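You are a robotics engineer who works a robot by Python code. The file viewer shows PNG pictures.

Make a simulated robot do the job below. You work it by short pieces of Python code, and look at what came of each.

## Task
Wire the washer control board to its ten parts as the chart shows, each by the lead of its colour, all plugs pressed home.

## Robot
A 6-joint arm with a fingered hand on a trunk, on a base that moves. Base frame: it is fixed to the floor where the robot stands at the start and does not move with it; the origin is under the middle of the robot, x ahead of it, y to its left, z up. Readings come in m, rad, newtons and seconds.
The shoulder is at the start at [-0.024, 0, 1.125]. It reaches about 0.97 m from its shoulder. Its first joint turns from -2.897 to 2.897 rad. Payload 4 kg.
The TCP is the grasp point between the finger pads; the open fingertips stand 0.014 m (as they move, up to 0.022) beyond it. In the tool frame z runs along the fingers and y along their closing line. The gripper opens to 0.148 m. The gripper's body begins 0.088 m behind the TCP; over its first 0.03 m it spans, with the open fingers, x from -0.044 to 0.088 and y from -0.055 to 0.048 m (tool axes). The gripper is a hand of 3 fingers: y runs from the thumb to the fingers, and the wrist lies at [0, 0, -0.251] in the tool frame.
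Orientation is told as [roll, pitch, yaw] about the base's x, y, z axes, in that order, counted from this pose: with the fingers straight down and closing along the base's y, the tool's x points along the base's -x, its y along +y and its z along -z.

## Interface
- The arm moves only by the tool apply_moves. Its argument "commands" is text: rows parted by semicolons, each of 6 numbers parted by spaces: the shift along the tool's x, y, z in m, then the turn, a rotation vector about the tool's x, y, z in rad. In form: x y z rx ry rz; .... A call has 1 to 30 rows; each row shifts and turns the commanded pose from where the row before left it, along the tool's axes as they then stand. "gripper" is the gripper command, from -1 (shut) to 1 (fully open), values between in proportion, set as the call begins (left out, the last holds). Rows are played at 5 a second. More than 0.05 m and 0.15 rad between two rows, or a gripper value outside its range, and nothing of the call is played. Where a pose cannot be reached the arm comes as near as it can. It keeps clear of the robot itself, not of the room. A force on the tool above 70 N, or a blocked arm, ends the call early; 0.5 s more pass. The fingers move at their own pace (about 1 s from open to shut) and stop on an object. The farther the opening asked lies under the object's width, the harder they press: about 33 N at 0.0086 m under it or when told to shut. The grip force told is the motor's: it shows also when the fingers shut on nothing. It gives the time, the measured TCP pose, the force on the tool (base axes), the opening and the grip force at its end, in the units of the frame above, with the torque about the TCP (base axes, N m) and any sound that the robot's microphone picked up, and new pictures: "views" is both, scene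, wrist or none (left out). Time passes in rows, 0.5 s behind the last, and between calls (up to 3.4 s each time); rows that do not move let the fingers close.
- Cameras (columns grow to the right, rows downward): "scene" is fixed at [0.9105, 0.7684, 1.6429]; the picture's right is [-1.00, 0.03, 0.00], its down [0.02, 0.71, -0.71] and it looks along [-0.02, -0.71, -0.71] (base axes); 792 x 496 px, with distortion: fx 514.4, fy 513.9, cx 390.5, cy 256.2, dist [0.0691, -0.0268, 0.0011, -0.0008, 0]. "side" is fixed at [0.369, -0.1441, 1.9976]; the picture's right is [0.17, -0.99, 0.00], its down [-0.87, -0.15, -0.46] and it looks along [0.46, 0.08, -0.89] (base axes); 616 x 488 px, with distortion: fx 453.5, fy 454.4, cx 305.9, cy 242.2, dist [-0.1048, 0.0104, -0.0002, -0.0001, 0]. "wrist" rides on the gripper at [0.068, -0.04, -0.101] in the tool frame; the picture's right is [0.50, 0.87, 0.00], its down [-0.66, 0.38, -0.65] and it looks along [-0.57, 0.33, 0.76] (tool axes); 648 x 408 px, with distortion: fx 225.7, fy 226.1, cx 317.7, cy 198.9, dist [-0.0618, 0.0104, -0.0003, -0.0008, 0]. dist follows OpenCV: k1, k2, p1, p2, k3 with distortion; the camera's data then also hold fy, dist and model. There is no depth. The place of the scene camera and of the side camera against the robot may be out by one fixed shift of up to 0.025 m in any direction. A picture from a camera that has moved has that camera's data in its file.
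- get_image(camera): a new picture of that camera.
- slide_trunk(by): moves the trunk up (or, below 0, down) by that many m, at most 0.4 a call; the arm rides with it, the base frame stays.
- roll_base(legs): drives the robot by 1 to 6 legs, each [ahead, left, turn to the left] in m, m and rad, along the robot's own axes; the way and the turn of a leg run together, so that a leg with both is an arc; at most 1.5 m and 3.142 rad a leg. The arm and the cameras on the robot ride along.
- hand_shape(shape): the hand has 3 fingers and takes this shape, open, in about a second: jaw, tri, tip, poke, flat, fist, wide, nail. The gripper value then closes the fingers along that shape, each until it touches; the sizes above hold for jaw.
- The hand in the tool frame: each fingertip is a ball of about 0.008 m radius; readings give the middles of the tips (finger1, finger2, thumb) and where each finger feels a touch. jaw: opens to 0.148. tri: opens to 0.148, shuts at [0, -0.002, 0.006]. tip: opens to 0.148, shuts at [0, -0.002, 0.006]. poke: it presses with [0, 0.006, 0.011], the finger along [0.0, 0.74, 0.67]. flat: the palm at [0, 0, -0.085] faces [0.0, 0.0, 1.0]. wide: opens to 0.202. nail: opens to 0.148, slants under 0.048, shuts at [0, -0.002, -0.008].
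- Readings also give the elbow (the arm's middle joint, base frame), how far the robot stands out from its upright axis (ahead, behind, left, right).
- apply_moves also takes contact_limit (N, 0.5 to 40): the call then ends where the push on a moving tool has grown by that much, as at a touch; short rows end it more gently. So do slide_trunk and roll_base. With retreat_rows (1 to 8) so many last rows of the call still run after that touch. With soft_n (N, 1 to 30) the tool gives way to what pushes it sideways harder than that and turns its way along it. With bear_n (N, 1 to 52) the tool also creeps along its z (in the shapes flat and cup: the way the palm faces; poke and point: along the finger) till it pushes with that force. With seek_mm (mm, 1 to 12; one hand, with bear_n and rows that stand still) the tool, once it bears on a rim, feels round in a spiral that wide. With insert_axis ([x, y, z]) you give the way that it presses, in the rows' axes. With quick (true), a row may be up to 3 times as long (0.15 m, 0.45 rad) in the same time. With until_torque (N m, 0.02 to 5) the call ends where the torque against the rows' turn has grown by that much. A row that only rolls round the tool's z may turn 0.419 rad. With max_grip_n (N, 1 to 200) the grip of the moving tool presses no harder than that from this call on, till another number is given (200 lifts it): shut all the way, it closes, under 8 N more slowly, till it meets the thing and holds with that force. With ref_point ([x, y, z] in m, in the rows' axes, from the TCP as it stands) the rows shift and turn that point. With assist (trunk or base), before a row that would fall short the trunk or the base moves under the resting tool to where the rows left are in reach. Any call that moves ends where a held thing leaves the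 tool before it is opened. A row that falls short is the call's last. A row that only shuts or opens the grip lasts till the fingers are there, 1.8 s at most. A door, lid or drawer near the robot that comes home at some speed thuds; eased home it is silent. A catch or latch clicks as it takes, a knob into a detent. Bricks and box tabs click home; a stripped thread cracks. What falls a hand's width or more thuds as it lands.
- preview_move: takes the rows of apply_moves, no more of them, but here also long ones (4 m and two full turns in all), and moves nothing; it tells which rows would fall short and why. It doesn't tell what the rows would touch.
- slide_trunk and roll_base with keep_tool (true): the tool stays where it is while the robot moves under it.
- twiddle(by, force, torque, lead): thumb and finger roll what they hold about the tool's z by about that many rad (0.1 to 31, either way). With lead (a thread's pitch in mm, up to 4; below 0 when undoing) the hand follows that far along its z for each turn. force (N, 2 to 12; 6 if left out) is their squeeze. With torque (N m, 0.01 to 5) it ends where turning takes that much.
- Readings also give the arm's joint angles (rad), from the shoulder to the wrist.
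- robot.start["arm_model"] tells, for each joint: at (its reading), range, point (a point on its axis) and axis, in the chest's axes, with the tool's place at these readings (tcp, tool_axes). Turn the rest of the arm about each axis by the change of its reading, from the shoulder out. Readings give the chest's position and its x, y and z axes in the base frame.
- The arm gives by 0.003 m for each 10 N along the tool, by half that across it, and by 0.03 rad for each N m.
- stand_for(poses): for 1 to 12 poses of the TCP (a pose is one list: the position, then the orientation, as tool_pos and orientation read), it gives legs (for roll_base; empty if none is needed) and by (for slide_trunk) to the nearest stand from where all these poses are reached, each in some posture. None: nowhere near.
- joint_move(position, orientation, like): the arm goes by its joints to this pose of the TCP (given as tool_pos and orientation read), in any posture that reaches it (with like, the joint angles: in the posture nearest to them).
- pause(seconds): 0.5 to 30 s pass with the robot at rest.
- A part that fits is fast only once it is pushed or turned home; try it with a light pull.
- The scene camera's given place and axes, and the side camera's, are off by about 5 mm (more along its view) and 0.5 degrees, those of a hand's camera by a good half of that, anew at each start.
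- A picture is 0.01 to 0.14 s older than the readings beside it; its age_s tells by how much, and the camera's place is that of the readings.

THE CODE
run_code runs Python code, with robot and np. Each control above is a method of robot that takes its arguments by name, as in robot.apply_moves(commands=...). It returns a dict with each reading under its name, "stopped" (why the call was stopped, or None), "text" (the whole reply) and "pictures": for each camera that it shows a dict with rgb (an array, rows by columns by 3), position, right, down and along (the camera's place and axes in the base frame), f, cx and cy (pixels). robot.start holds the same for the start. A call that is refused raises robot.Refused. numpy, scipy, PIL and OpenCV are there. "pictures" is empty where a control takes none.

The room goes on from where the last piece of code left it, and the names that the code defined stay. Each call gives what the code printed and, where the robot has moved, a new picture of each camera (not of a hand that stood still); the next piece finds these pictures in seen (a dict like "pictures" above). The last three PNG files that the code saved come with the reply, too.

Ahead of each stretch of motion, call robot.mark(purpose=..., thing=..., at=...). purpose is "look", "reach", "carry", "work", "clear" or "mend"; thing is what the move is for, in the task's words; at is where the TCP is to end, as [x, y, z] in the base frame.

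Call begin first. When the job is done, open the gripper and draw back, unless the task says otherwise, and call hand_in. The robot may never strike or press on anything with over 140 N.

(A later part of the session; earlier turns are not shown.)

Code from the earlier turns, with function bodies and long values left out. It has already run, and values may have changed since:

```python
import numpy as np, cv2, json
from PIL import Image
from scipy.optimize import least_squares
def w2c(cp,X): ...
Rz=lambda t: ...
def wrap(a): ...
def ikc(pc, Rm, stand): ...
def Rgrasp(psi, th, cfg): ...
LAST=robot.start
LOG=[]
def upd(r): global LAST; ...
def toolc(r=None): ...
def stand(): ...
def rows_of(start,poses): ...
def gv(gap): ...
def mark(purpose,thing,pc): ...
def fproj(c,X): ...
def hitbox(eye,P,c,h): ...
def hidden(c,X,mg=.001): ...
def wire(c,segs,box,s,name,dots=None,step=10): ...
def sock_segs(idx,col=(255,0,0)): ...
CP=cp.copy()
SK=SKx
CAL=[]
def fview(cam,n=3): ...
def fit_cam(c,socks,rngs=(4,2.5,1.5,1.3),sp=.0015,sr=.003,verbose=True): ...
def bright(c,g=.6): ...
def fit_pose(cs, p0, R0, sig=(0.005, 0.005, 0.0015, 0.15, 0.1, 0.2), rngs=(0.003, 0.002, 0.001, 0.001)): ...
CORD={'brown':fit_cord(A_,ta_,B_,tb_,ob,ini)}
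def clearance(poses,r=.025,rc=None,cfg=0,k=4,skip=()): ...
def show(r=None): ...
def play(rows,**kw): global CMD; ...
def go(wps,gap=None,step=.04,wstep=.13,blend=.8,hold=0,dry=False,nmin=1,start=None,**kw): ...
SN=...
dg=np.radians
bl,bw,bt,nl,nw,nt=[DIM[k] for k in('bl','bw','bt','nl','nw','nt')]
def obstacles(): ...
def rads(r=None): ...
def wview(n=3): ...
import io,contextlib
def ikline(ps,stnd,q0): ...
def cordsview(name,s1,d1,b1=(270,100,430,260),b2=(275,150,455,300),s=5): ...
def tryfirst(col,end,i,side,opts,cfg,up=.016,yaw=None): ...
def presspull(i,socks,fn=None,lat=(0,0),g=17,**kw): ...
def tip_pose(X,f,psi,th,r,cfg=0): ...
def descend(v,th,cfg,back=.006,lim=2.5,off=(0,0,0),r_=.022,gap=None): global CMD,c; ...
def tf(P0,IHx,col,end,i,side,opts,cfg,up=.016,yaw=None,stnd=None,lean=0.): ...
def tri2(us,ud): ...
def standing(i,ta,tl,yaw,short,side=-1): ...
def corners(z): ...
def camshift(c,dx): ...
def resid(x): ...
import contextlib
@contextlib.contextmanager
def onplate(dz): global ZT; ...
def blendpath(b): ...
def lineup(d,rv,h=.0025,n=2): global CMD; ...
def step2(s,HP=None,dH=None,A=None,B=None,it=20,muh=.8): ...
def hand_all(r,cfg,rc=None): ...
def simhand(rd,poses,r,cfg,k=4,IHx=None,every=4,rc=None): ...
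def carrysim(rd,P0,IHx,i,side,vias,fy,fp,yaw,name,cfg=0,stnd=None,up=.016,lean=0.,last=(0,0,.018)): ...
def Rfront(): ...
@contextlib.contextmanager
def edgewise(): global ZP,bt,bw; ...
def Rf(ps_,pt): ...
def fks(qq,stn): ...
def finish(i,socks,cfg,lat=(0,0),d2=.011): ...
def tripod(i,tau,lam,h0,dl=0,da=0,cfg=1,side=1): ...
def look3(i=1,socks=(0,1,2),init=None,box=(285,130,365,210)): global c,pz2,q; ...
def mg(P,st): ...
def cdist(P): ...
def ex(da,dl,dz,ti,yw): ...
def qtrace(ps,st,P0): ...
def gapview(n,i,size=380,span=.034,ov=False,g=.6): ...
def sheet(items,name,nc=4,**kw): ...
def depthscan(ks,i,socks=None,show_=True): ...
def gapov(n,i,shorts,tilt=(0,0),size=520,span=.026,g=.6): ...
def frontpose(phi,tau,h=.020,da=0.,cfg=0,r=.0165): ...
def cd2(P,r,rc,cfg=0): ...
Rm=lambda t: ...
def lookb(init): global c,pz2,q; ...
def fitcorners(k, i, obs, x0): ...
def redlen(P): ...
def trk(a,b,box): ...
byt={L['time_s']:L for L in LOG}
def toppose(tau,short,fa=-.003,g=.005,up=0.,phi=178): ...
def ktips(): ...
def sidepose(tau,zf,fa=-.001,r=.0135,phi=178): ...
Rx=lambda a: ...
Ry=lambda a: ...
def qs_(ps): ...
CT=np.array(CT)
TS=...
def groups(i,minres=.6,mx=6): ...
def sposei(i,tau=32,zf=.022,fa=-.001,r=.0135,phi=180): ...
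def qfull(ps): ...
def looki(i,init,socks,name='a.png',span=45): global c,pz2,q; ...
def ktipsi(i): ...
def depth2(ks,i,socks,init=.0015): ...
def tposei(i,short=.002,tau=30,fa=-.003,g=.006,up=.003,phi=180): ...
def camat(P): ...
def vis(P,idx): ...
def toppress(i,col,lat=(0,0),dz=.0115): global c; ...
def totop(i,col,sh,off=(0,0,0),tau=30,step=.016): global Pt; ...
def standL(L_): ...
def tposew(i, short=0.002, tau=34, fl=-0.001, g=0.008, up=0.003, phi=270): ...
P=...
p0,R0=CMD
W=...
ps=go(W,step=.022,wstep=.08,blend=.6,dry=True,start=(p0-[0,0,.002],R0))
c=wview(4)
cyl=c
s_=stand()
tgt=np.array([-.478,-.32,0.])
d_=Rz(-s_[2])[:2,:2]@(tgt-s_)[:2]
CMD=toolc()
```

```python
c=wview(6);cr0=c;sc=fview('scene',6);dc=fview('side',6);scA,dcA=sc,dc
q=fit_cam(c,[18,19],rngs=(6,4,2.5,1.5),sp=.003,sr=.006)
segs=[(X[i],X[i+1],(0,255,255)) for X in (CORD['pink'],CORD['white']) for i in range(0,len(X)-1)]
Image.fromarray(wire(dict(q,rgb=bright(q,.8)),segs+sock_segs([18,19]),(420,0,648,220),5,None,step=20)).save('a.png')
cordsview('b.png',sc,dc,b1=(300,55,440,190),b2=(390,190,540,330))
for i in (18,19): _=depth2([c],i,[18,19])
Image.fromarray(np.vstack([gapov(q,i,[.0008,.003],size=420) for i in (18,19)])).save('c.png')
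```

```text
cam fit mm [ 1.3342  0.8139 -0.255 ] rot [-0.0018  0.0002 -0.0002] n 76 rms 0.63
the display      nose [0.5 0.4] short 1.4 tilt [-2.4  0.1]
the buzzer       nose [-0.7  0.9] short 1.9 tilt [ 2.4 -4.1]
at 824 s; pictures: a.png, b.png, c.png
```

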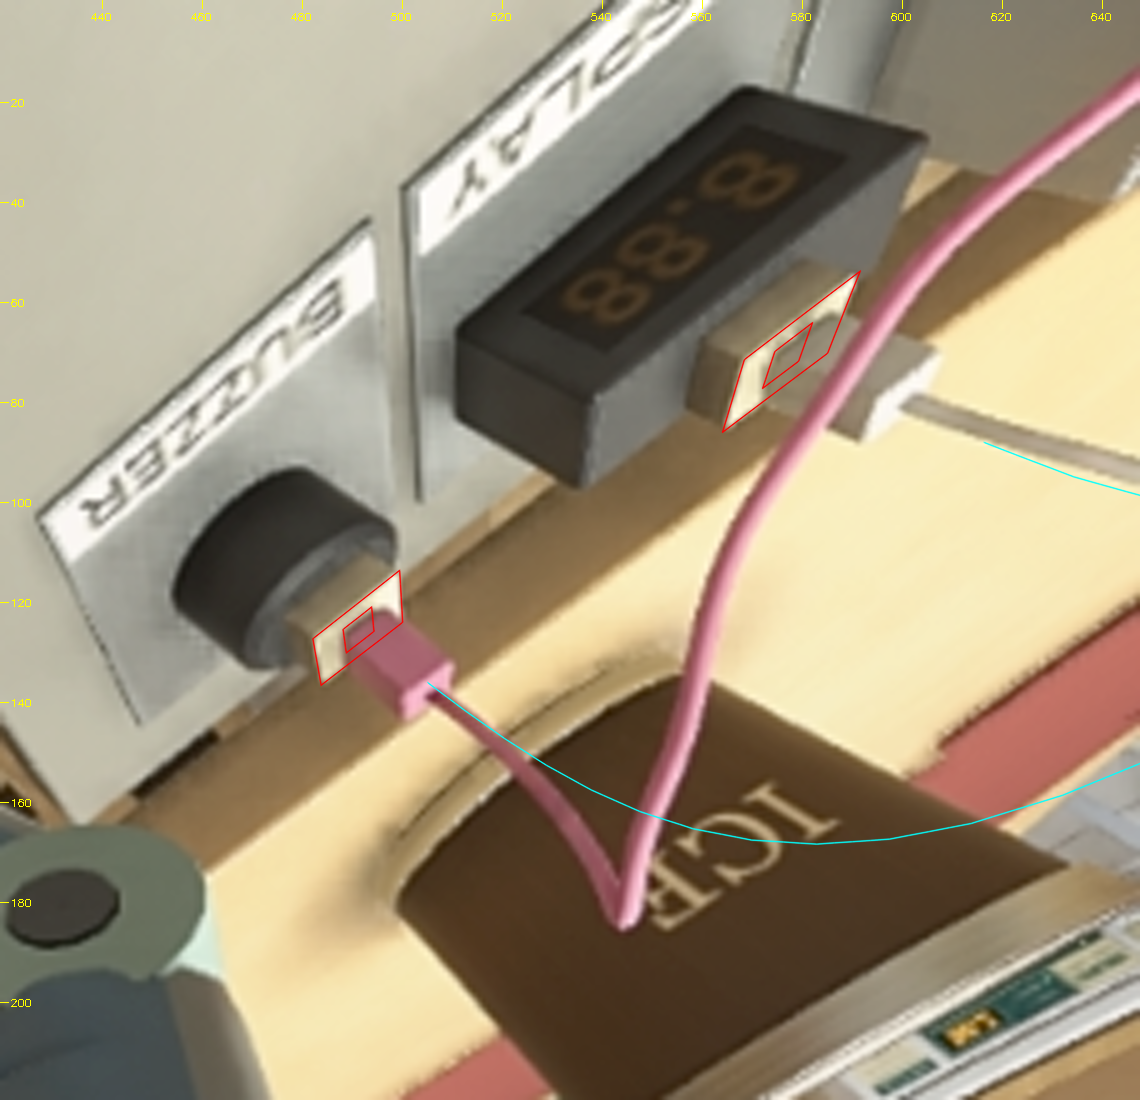

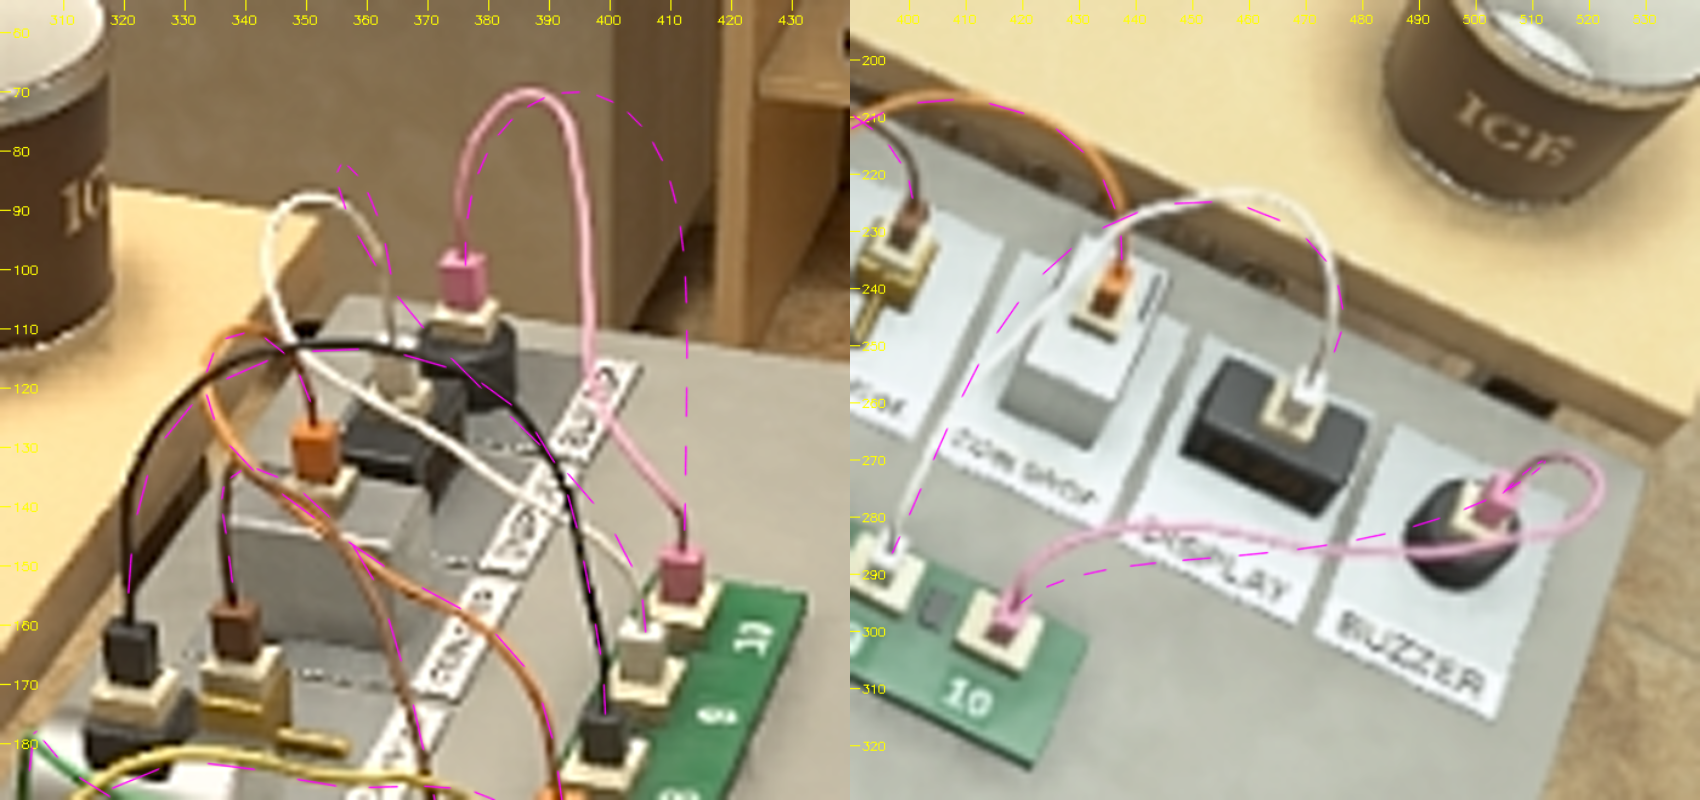

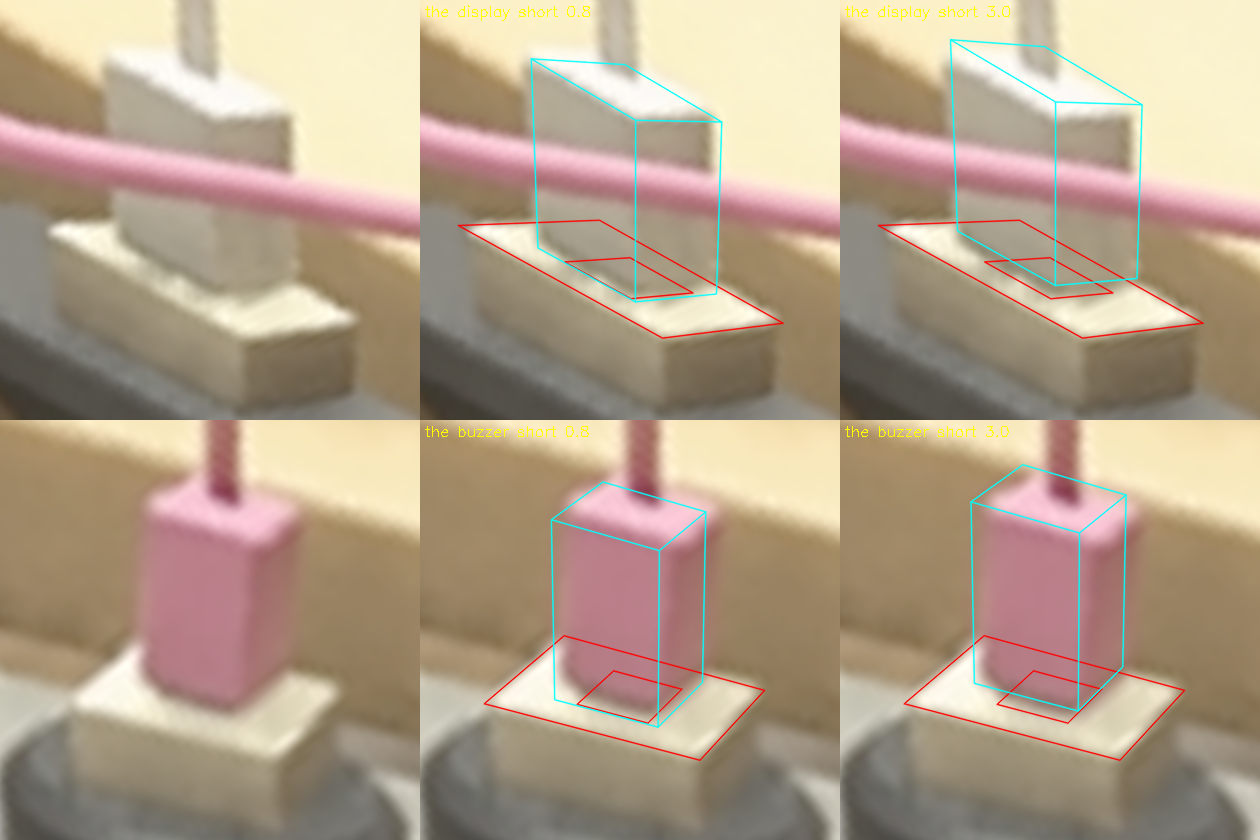

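```python
obsC=[(sc,np.array([(376,97),(375.5,88),(377,78),(381,72.5),(386,70),(391,72),(394.5,80),(396,95),(396.5,108),(398,120),(404,129),(410,138),(412,146)],float)),
(dc,np.array([(504,276),(509,272),(514,269.5),(519,271),(521.5,275),(519,280),(512,283),(498,285.5),(485,286),(465,284),(445,281),(432,283),(422,288),(417,295)],float)),
(q,np.array([(506,137),(525,154),(537,171),(545,184),(553,166),(560,137),(566,108),(580,85),(600,58),(620,37),(648,14)],float))]
def pdist_(U,PL):
    A,B=PL[:-1],PL[1:];D=B-A;t=np.clip(((U[:,None]-A)*D).sum(2)/((D*D).sum(1)+1e-9),0,1);return np.linalg.norm(U[:,None]-(A+t[...,None]*D),axis=2).min(1)
X0_=CORD['pink'].copy();X0_[5:12,2]-=np.linspace(.02,.06,7);X0_[3:7,1]-=.015
def fC(x):
    X=np.r_[X0_[:1],x.reshape(-1,3),X0_[-1:]];o=[]
    for n,(k,PL) in enumerate(obsC):
        U=fproj(k,X);w=1 if n<2 else .4;o.append(w*pdist_(PL,U))
        if n<2: o.append(pdist_(U,PL))
    L_=np.linalg.norm(np.diff(X,axis=0),axis=1);o+=[(L_-L_.mean())/.002,np.diff(X,2,axis=0).ravel()/.006];return np.concatenate(o)
o_=least_squares(fC,X0_[1:-1].ravel(),x_scale=.003,max_nfev=80);Xp_=np.r_[X0_[:1],o_.x.reshape(-1,3),X0_[-1:]];print('rms %.2f len %.3f'%(np.sqrt(np.mean(o_.fun**2)),np.linalg.norm(np.diff(Xp_,axis=0),axis=1).sum()));print(np.round(Xp_,3).tolist())
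CORD['pink']=Xp_
def cdmin(P,r=.011):
    Hh_,rr_=hand_all(r,0);X=Hh_@P[1].T+P[0];Y=np.array([np.interp(np.linspace(1.2,16,150),np.arange(17),Xp_[:,k]) for k in range(3)]).T
    d=np.linalg.norm(X[:,None]-Y,axis=2).min(1)-rr_-.002;return round(d.min()*1e3),int(d.argmin())
for tau,phi in ((30,260),(38,260),(42,255),(38,250),(36,240),(30,275),(40,265)):
    P=tposew(19,.002,tau=tau,phi=phi,g=.006,fl=-.002);s_,d_=ikc(*P,stand());print(tau,phi,'%.3f'%d_,len(s_),cdmin(P),clearance([P],r=.011,k=2,skip=('plug19','cord pink')))
```

```text
rms 0.69 len 0.489
[[0.153, -0.45, 0.928], [0.154, -0.451, 0.945], [0.154, -0.453, 0.962], [0.152, -0.458, 0.978], [0.145, -0.464, 0.993], [0.134, -0.467, 1.004], [0.127, -0.456, 1.013], [0.117, -0.443, 1.017], [0.104, -0.436, 1.01], [0.094, -0.438, 0.998], [0.094, -0.442, 0.985], [0.1, -0.452, 0.989], [0.107, -0.461, 0.999], [0.115, -0.469, 1.003], [0.108, -0.462, 0.995], [0.101, -0.452, 0.987], [0.095, -0.44, 0.979], [0.09, -0.428, 0.971], [0.085, -0.415, 0.964], [0.081, -0.402, 0.959], [0.076, -0.388, 0.954], [0.072, -0.374, 0.952], [0.067, -0.359, 0.951], [0.061, -0.345, 0.952], [0.056, -0.33, 0.954], [0.051, -0.316, 0.955], [0.043, -0.303, 0.956], [0.034, -0.291, 0.955], [0.024, -0.28, 0.952], [0.013, -0.271, 0.946], [0.004, -0.266, 0.936], [-0.0, -0.265, 0.922], [-0.0, -0.27, 0.908]]
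Traceback (most recent call last):
  File "code615", line 19, in <module>
    P=tposew(19,.002,tau=tau,phi=phi,g=.006,fl=-.002);s_,d_=ikc(*P,stand());print(tau,phi,'%.3f'%d_,len(s_),cdmin(P),clearance([P],r=.011,k=2,skip=('plug19','cord pink')))
                                                                                                            ~~~~~^^^
  File "code615", line 16, in cdmin
    Hh_,rr_=hand_all(r,0);X=Hh_@P[1].T+P[0];Y=np.array([np.interp(np.linspace(1.2,16,150),np.arange(17),Xp_[:,k]) for k in range(3)]).T
                                                        ~~~~~~~~~^^^^^^^^^^^^^^^^^^^^^^^^^^^^^^^^^^^^^^^^^^^^^^^^
ValueError: fp and xp are not of the same length.
at 824 s; pictures: none, as the robot has not moved
```

```python
Xp_=np.r_[Xp_[:6],[[.124,-.4695,1.006]],Xp_[13:]];CORD['pink']=Xp_;print(len(Xp_),np.linalg.norm(np.diff(Xp_,axis=0),axis=1).sum())
def cdmin(P,r=.011):
    Hh_,rr_=hand_all(r,0);X=Hh_@P[1].T+P[0];n=len(Xp_);Y=np.array([np.interp(np.linspace(1.5,n-1,200),np.arange(n),Xp_[:,k]) for k in range(3)]).T
    d=np.linalg.norm(X[:,None]-Y,axis=2).min(1)-rr_-.002;return round(d.min()*1e3),int(d.argmin())
for tau,phi in ((30,260),(38,260),(42,255),(46,255),(38,250),(36,240),(30,275),(40,265)):
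    P=tposew(19,.002,tau=tau,phi=phi,g=.006,fl=-.002);s_,d_=ikc(*P,stand());print(tau,phi,'%.3f'%d_,len(s_),cdmin(P),clearance([P],r=.011,k=2,skip=('plug19','cord pink')))
```

```text
27 0.390252765718501
30 260 0.682 2 (-7, 21) [((19.2, 0, 24), 'sock19'), ((28.0, 0, 24), 'part19')]
38 260 0.689 2 (-9, 20) [((17.1, 0, 24), 'sock19'), ((26.0, 0, 24), 'part19')]
42 255 0.677 2 (-8, 20) [((16.1, 0, 24), 'sock19'), ((24.5, 0, 26), 'part19')]
46 255 0.680 2 (-5, 19) [((15.2, 0, 24), 'sock19'), ((22.7, 0, 27), 'part19')]
38 250 0.660 2 (-9, 20) [((17.1, 0, 24), 'sock19'), ((26.0, 0, 24), 'part19')]
36 240 0.633 2 (-2, 20) [((17.5, 0, 24), 'sock19'), ((26.5, 0, 24), 'part19')]
30 275 0.716 2 (-9, 21) [((19.3, 0, 24), 'sock19'), ((28.0, 0, 24), 'part19')]
40 265 0.705 2 (-5, 20) [((16.7, 0, 24), 'sock19'), ((25.4, 0, 26), 'part19')]
at 824 s; pictures: none, as the robot has not moved
```

```python
Pt=tposew(19,.002,tau=34,phi=260,g=.006,fl=-.003,up=.004);Pt=(Pt[0]+[-.0005,-.0015,.001],Pt[1])
W=[(np.array([.04,-.585,.992]),Rgrasp(dg(232),-dg(30),0)),(np.array([.135,-.53,.98]),Pt[1]),(Pt[0]+[-.003,-.018,.010],Pt[1]),Pt]
ps=go(W,step=.025,wstep=.11,blend=.7,dry=True);print(clearance(ps,r=.011,k=4),[cdmin(P)[0] for P in ps])
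mark('reach','pink plug at the buzzer, to press it fully home',Pt[0])
r=play(rows_of(CMD,ps)+[np.zeros(6)]*2,gripper=gv(.006));print(rads())
looki(19,standing(19,2,-4,0,.002),[17,18,19]);cb19=c
for i,so_ in ((18,[17,18,19]),(17,[16,17,18]),(16,[15,16,17]),(15,[14,15,16,17])):
    try: _=depth2([c],i,so_)
    except Exception as e: print(i,'-',str(e)[:40])
```

```text
15 rows margin 0.50 reach 0.700 jump 0.20
[((-11.6, 14, 9), 'cord pink'), ((4.6, 14, 24), 'plug19'), ((20.5, 14, 24), 'sock19'), ((29.0, 14, 24), 'part19')] [207, 190, 173, 157, 142, 127, 111, 92, 73, 56, 41, 26, 9, -8, -12]
t 827.9 tcp [ 0.1522 -0.4609  0.946 ] F [-0.1 -0.4 -0.2] gap 0.0052 grip 0.1 |  | 
    stops so far: 2
    off command mm [1.2 1.3 1.6]
r [10.9 10.4 11.1] touch []
cam tips-slot [[-10.8, -1.3, 39.1], [7.4, -4.4, 38.5], [-4.1, -16.6, 29.7]]
kin tips-slot [[-9.0, -1.5, 39.7], [9.1, -4.7, 39.2], [-2.4, -16.8, 30.5]]
pose [ 0.1538 -0.4507  0.0587] nose dir [-0.0761 -0.0711 -0.9946] psi -2.390 width dir [ 0.9969 -0.0267 -0.0744] rms 0.78
nose [-1.2 -2.2 -6.9] short 2.5 tilt [4.4 4.1]
the display      nose [ 0.9 -0.1] short 1.7 tilt [-4.   0.6]
the coin drop    nose [0.  0.5] short 2.1 tilt [-1.1 -1.4]
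the heat probe   nose [-1.4 -2.5] short 2.2 tilt [4.8 6.8]
the drum motor   nose [-2.   2.1] short 0.8 tilt [ 4.3 -5.6]
at 828 s; pictures: scene, wrist, side, a.png
```

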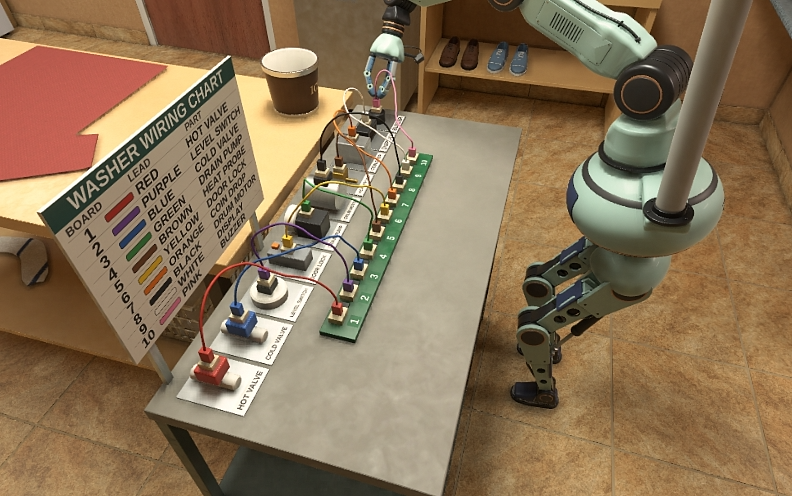

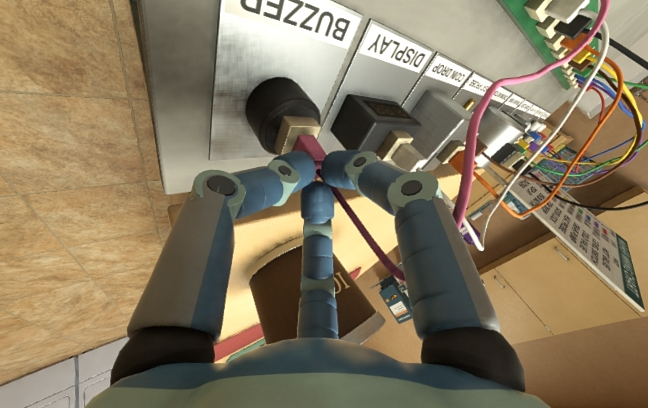

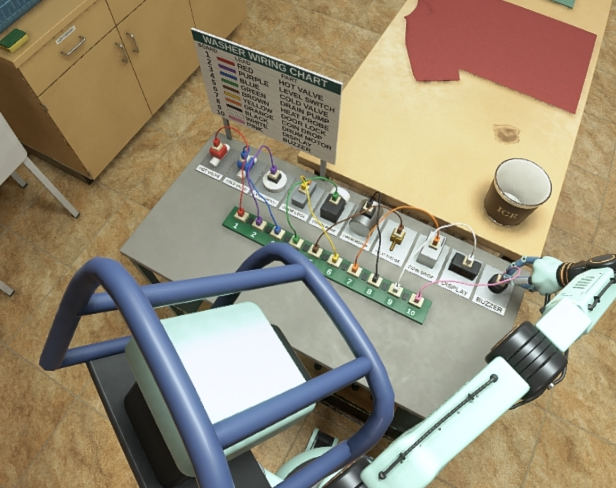

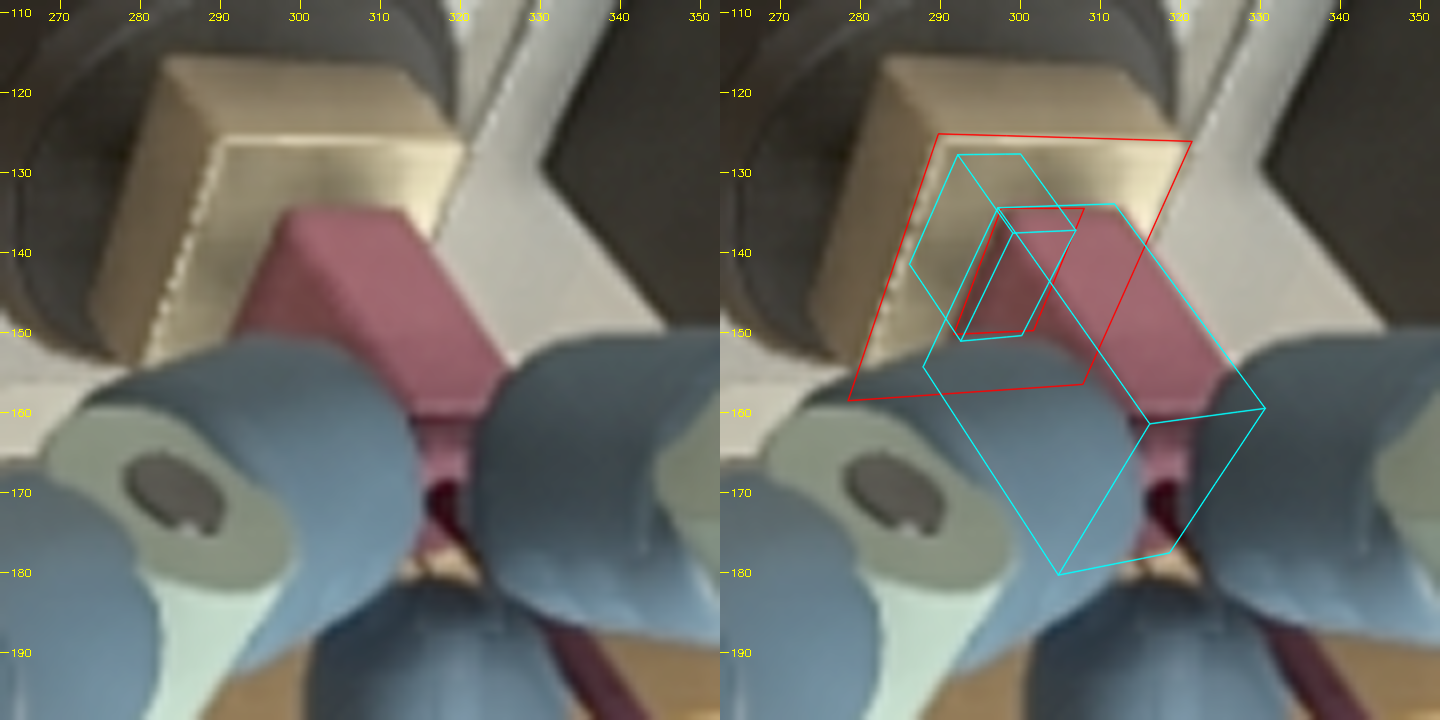

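```python
r=toppress(19,'pink',lat=(.002,.0018),dz=.0145)
cpr=c
looki(19,standing(19,0,0,0,.001),[17,18,19],name='b.png')
```

```text
t 829.5 tcp [ 0.1518 -0.4588  0.9373] F [-2.3 -0.1 14.8] gap 0.0051 grip 0.1 |  | 
    tips [[0.0123, 0.0071, 0.0069], [-0.01, 0.0068, 0.0059], [0.0002, -0.0111, 0.0058]] touch [[0.0101, 0.0041, 0.0132], [-0.0083, 0.0064, 0.0123], None]
    stops so far: 2
    off command mm [-1.2  1.6  7.4]
r [14.2 12.1 11.1] touch [1, 1, 0]
kin tips-slot [[-12.0, 2.9, 31.1], [9.8, -1.8, 31.8], [-2.7, -14.6, 21.8]]
    touch-slot [[-9.6, 3.6, 24.2], [8.8, 1.8, 26.3], None]
cam tips-slot [[-11.8, 2.1, 30.6], [10.0, -2.5, 31.4], [-2.5, -15.3, 21.3]]
kin tips-slot [[-12.0, 2.9, 31.1], [9.8, -1.8, 31.8], [-2.7, -14.6, 21.8]]
pose [ 0.1532 -0.4501  0.0582] nose dir [-0.1243 -0.161  -0.9791] psi -2.228 width dir [ 0.992  -0.0419 -0.119 ] rms 0.73
nose [-2.8 -3.5 -7. ] short 2.4 tilt [7.1 9.2]
at 830 s; pictures: scene, wrist, side, a.png, b.png
```

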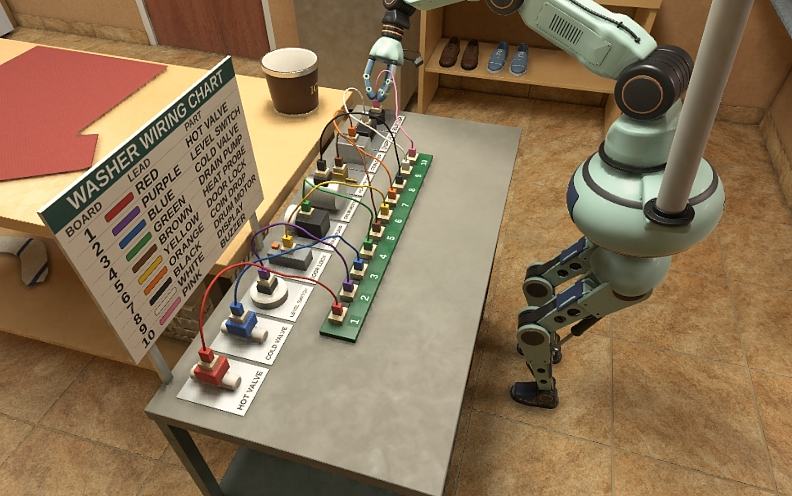

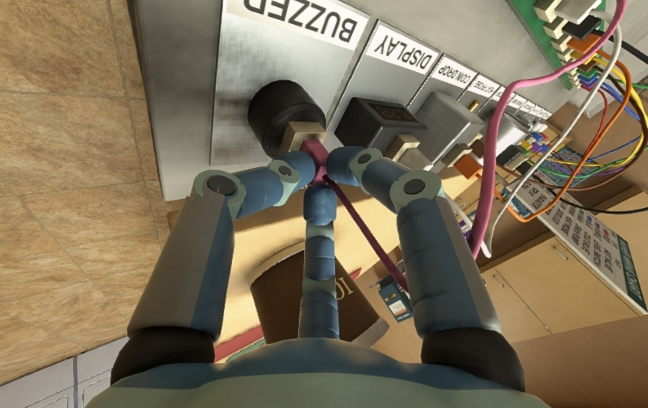

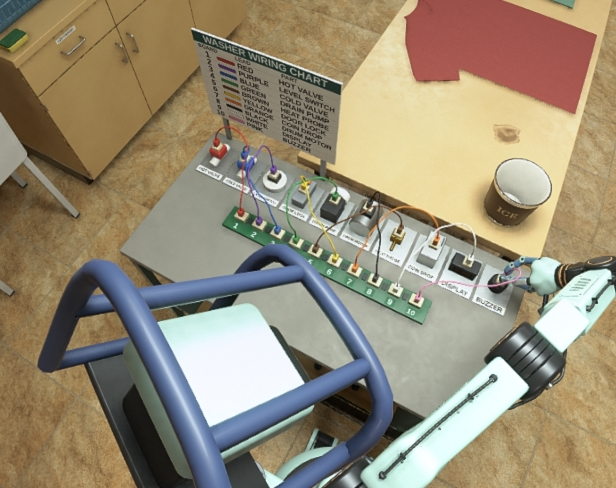

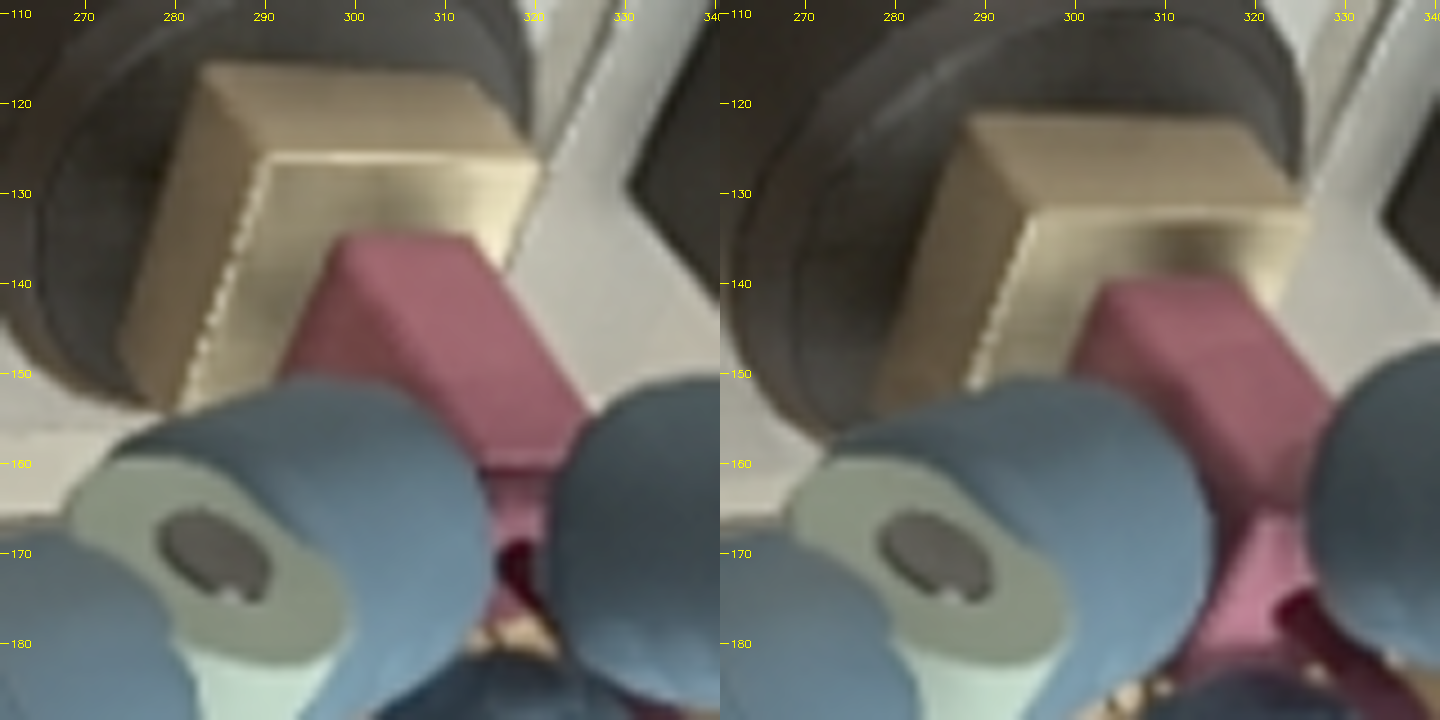

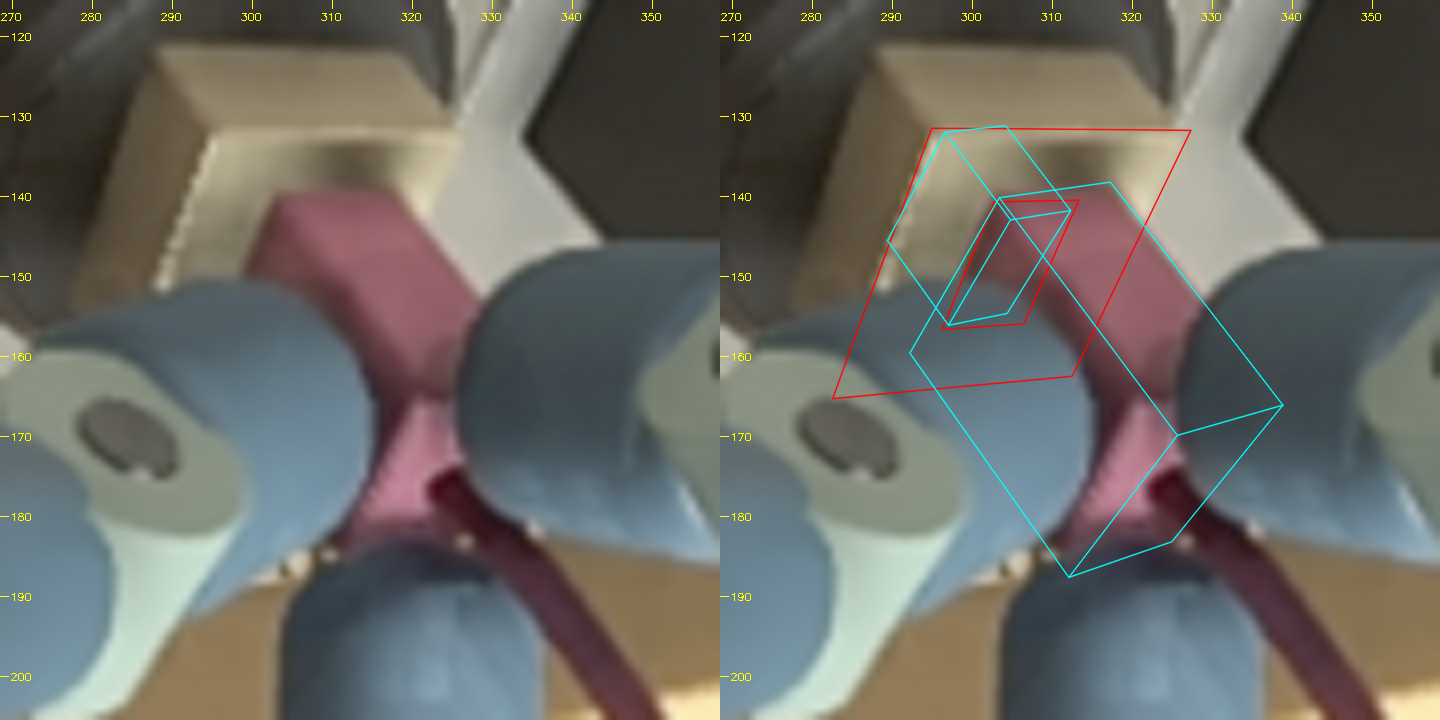

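```python
LP=np.array([toolc(L_x)[0] for L_x in LOG]);LT=np.array([L_x['time_s'] for L_x in LOG])
CT=list(CT)
for k in CAL[len(CT):]:
    dd=np.linalg.norm(LP-k['tool'][0],axis=1)+(LT<770)*1.;CT.append(LT[dd.argmin()])
CT=np.array(CT)
TS.update({0:790.7,1:785.0,2:795.3,4:800.2,5:811.0,19:829.5})
OB_=obstacles()
def occl(k,i):
    X=SK[i]+np.array([[0,0,0],[0,0,.012],[0,0,.024],[.012,.012,0],[-.012,-.012,0],[.012,-.012,0],[-.012,.012,0]]);n=0
    for nm,(c_,h_) in OB_.items():
        if nm in('sock%d'%i,'plug%d'%i,'part%d'%i,'table','board'): continue
        n+=hitbox(k['position'],X,np.array(c_),np.array(h_)).sum()
    return n
def goodviews(i,t0,t1=1e9,minres=.6,mx=10):
    o=[]
    for n,k in enumerate(CAL):
        if not t0+.3<CT[n]<t1: continue
        X=SK[i]+np.array([[0,0,0],[0,0,.012],[0,0,.024]]);v=X[0]-k['position'];dist_=np.linalg.norm(v)
        if v@k['along']<.45*dist_: continue
        u=fproj(k,X);el=np.degrees(np.arcsin(-v[2]/dist_))
        if (u[:,0]<18).any() or (u[:,0]>630).any() or (u[:,1]<18).any() or hidden(k,X,.002).any() or not 3<el<42 or occl(k,i): continue
        res=np.linalg.norm(u[2]-u[0])/24
        if res>minres: o.append((res,n,el,np.degrees(np.arctan2(v[1],v[0]))))
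    o.sort(reverse=True);p=[]
    for e in o:
        if not any(np.linalg.norm(CAL[e[1]]['position']-CAL[m[1]]['position'])<.012 for m in p): p.append(e)
    return p[:mx]
def camfor(n,i):
    so=[j for j in (i-1,i,i+1) if j//10==i//10]
    return fit_cam(fit_cam(CAL[n],so,rngs=(4,2.5,1.5,1.3),sp=.002,sr=.005,verbose=False),[i],rngs=(1.5,1.3),sp=.001,sr=.001,verbose=False)
def jointfit(qs,i):
    with contextlib.redirect_stdout(io.StringIO()):
        z=fit_pose(qs,*standing(i,0,0,0,.0014),sig=(.0005,.0005,.002,.06,.06,.06),rngs=(.002,.0015,.001,.001))
    n_=z[0]+z[1][:,0]*(bl/2+nl)-SK[i];return (n_[2]+nl)*1e3,np.degrees(-z[1][:2,0])
GV={}
for i in range(10):
    g_=goodviews(i,TS[i]);qs=[camfor(e[1],i) for e in g_];GV[i]=(g_,qs)
    if not qs: print(SN[i],'none');continue
    s_,t_=jointfit(qs,i);print('%-16s joint %.1f tilt %s |'%(SN[i],s_,np.round(t_)),' '.join('%d(el%d az%d):%.1f'%(e[1],e[2],e[3],jointfit([k],i)[0]) for e,k in zip(g_,qs)))
```

```text
board socket 1 none
board socket 2   joint 0.9 tilt [-0. -1.] | 327(el32 az-47):0.9 342(el40 az23):1.4
board socket 3 none
board socket 4   joint 1.6 tilt [-1.  1.] | 330(el31 az-53):1.5 60(el17 az53):1.8 323(el22 az-63):1.7 199(el33 az-13):2.0 57(el22 az55):1.7 318(el24 az-57):1.2 142(el28 az-22):1.9
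board socket 5   joint 2.6 tilt [1. 1.] | 338(el39 az-3):2.6
board socket 6   joint 0.7 tilt [-1.  0.] | 339(el37 az-35):0.7 342(el35 az-40):1.2
board socket 7   joint 0.9 tilt [-0.  4.] | 338(el26 az-53):0.8 201(el17 az-51):1.0 333(el23 az-63):1.3 199(el22 az-52):1.2 275(el25 az-38):0.9 331(el26 az-63):0.7 342(el31 az-49):0.8
board socket 8   joint 1.2 tilt [-1.  4.] | 201(el15 az-58):0.9 338(el20 az-62):1.3 199(el19 az-58):0.9 257(el25 az-37):1.1
board socket 9 none
board socket 10 none
at 830 s; pictures: none, as the robot has not moved
```

```python
for i in range(10,20):
    g_=goodviews(i,TS[i]);qs=[camfor(e[1],i) for e in g_];GV[i]=(g_,qs)
    if not qs: print(SN[i],'none');continue
    s_,t_=jointfit(qs,i);print('%-16s joint %.1f tilt %s |'%(SN[i],s_,np.round(t_)),' '.join('%d(el%d az%d):%.1f'%(e[1],e[2],e[3],jointfit([k],i)[0]) for e,k in zip(g_,qs)))
for i,t0,t1 in((0,696.2,786),(1,655.5,780),(2,355.4,794),(4,31.5,798),(5,287,804),(19,588.4,829),(11,243.9,309),(11,309,736)):
    g_=goodviews(i,t0,t1);qs=[camfor(e[1],i) for e in g_]
    if qs: s_,t_=jointfit(qs,i);print('before: %-16s joint %.1f tilt %s n %d'%(SN[i],s_,np.round(t_),len(qs)))
```

```text
the hot valve none
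the cold valve   joint 1.1 tilt [-1. -2.] | 318(el12 az15):1.2 327(el12 az6):0.9 342(el18 az33):1.3
the level switch joint 1.3 tilt [-0.  0.] | 330(el14 az7):1.4 322(el12 az-6):1.2 298(el26 az-61):1.3 293(el29 az-64):1.9 313(el25 az-58):1.5 288(el23 az-66):1.5 291(el27 az-70):1.4 292(el31 az-70):1.7 342(el21 az19):1.2 285(el23 az-98):1.9
the door lock    joint 1.2 tilt [-0. -4.] | 272(el11 az-67):1.4 333(el15 az12):1.7 331(el18 az12):1.8 141(el20 az-18):1.2 139(el17 az-23):1.3 250(el18 az-27):1.5 242(el10 az-36):1.2 291(el20 az-77):2.0 288(el18 az-74):1.1 327(el13 az-33):1.4
the drain pump   joint 1.4 tilt [0. 2.] | 338(el9 az3):0.4 130(el7 az-58):1.6 272(el6 az-74):1.8 268(el9 az-74):1.1 60(el7 az29):1.3 85(el22 az-9):1.0 273(el14 az-74):1.3 252(el11 az-44):0.7 330(el11 az-33):0.9 95(el16 az-79):1.3
the drum motor   joint 0.7 tilt [ 1. -2.] | 199(el5 az-29):1.2 273(el6 az-77):0.8 330(el3 az-47):-0.4 346(el4 az80):0.0 216(el5 az82):0.2 342(el14 az-27):1.3
the heat probe   joint 1.7 tilt [1. 0.] | 114(el21 az-13):2.1 235(el14 az11):2.2 232(el17 az11):2.3 119(el29 az-9):1.8 165(el13 az24):1.3 163(el17 az25):1.7 201(el8 az-39):0.8 84(el25 az-10):1.8 186(el13 az36):1.3 338(el10 az-36):0.4
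the coin drop    joint 1.3 tilt [3. 2.] | 204(el8 az28):1.1 202(el11 az28):1.2 201(el4 az-48):1.6 346(el12 az73):1.2 199(el7 az-49):2.6
the display      joint 1.6 tilt [-0.  1.] | 343(el19 az31):1.4 201(el5 az-55):2.1 231(el14 az-31):1.1 199(el8 az-55):1.5 225(el21 az57):2.2
the buzzer none
before: board socket 1   joint 1.6 tilt [ 2. -0.] n 6
before: board socket 2   joint 3.2 tilt [-1.  1.] n 5
before: board socket 3   joint 1.2 tilt [ 2. -3.] n 6
before: board socket 5   joint 1.5 tilt [ 1. -0.] n 8
before: board socket 6   joint 2.8 tilt [-5. -1.] n 5
before: the buzzer       joint 2.5 tilt [ 1. -3.] n 3
before: the cold valve   joint 2.2 tilt [ 1. -9.] n 2
at 830 s; pictures: none, as the robot has not moved
```

```python
p0,R0=CMD;pm=toolc()[0]
W=[(pm+[0,-.002,.006],R0),(pm+[-.003,-.025,.018],R0),(np.array([.125,-.55,.99]),R0),(np.array([.02,-.585,1.03]),Rgrasp(dg(250),-dg(34),0))]
ps=go(W,step=.02,wstep=.11,blend=.6,dry=True);print([cdmin(P,.02)[0] for P in ps],vis(ps[-1],range(20)))
mark('clear','pink plug at the buzzer',W[-1][0])
rows_=rows_of(CMD,ps)
r=play(rows_[:5]);c=wview(4);cbz=c
r=play(rows_[5:],gripper=1);c=wview(6);cend=c
```

```text
13 rows margin 0.44 reach 0.705 jump 0.14
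[-12, -7, 6, 18, 31, 48, 60, 70, 79, 90, 103, 118, 126] {0: ([558, 66], 'el 12', '0.4 px/mm', ''), 1: ([552, 65], 'el 13', '0.4 px/mm', ''), 2: ([544, 64], 'el 14', '0.4 px/mm', ''), 3: ([536, 63], 'el 15', '0.5 px/mm', ''), 4: ([526, 62], 'el 16', '0.5 px/mm', ''), 5: ([516, 61], 'el 18', '0.5 px/mm', ''), 6: ([504, 60], 'el 20', '0.5 px/mm', ''), 7: ([489, 58], 'el 22', '0.6 px/mm', ''), 8: ([473, 56], 'el 25', '0.6 px/mm', ''), 9: ([453, 54], 'el 28', '0.6 px/mm', ''), 10: ([541, 118], 'el 8', '0.3 px/mm', ''), 11: ([532, 120], 'el 9', '0.3 px/mm', ''), 12: ([518, 121], 'el 10', '0.3 px/mm', ''), 13: ([502, 122], 'el 12', '0.4 px/mm', ''), 14: ([491, 130], 'el 13', '0.4 px/mm', ''), 15: ([485, 145], 'el 11', '0.4 px/mm', ''), 16: ([444, 135], 'el 18', '0.4 px/mm', ''), 17: ([424, 150], 'el 19', '0.5 px/mm', ''), 18: ([384, 154], 'el 25', '0.5 px/mm', 'hid'), 19: ([333, 161], 'el 32', '0.6 px/mm', 'hid')}
t 831.0 tcp [ 0.1364 -0.5254  0.9762] F [-0.2 -0.1 -0.4] gap 0.0051 grip 0.1 |  | 
    stops so far: 2
    off command mm [ 2.4 -0.5 -0.7]
t 833.1 tcp [ 0.0213 -0.583   1.0303] F [-0.3 -0.4 -0.3] gap 0.1471 grip 0.1 |  | 
    stops so far: 2
    off command mm [1.3 2.  0.3]
at 833 s; pictures: scene, wrist, side
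```

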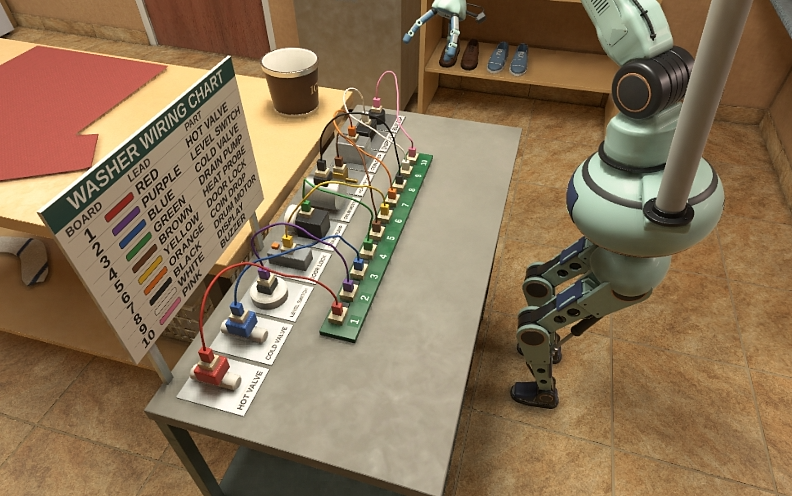

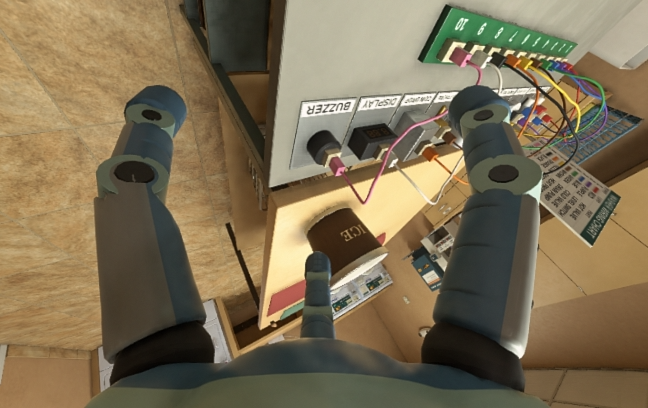

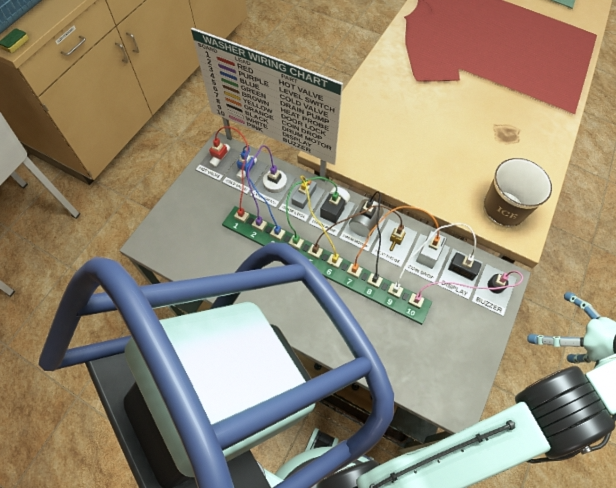

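```python
sc=fview('scene',8);dc=fview('side',8)
Image.fromarray(np.hstack([cv2.resize(bright(sc,.9)[50:420,30:450],None,fx=3,fy=3,interpolation=cv2.INTER_CUBIC),cv2.resize(robot.start['pictures']['scene']['rgb'][50:420,30:250],None,fx=3,fy=3,interpolation=cv2.INTER_CUBIC)])).save('a.png')
Image.fromarray(cv2.resize(bright(dc,.9)[110:335,185:545],None,fx=4.5,fy=4.5,interpolation=cv2.INTER_CUBIC)).save('b.png')
for ks_,i,so_ in(([cbz],19,[18,19]),([cend],19,[18,19]),([cbz,cend],19,[18,19]),([cend],9,[8,9]),([cend,CAL[236]],9,[8,9]),([cend,CAL[229]],8,[7,8,9]),([cbz,cend],18,[18,19])):
    try: _=depth2(ks_,i,so_)
    except Exception as e: print(i,e)
Image.fromarray(np.vstack([np.hstack([gapview(k,i,size=400) for k,i in((cbz,19),(cend,19),(cend,9),(cend,8))]),np.hstack([gapview(k,i,size=400) for k,i in((cyl,3),(cyl,4),(cyl,5),(cyl,2))])])).save('c.png')
print([(L_x['time_s'],L_x['heard']) for L_x in LOG if L_x.get('heard') and L_x['time_s']>700])
print(LAST['text'][-200:])
```

```text
the buzzer       nose [0.4 0. ] short 1.0 tilt [-0.  -0.7]
the buzzer       nose [1.4 0.5] short 1.2 tilt [-2.1 -3.3]
the buzzer       nose [0.4 0.4] short 1.2 tilt [-0.5 -3.3]
board socket 10  nose [-0.3  1. ] short 1.0 tilt [ 1.2 -2.8]
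board socket 10  nose [0.1 0.9] short 1.1 tilt [-0.1 -2.9]
board socket 9   nose [0.  1.7] short 1.1 tilt [ 0.7 -2.5]
the display      nose [0.7 1.5] short 2.1 tilt [-3.6 -2.8]
[(727.3, 'snap'), (752.9, 'pop'), (762.3, 'snap')]
6, -0.328]
stands out: [0.588, 0.278, 0.362, 0.463]
chest position: [0.2871, -0.2301, 1.13]
chest axes: [[0.9377, -0.3211, -0.1323], [0.324, 0.9461, 0.0001], [0.1251, -0.0429, 0.9912]]
stops so far: 2
at 833 s; pictures: a.png, b.png, c.png
```

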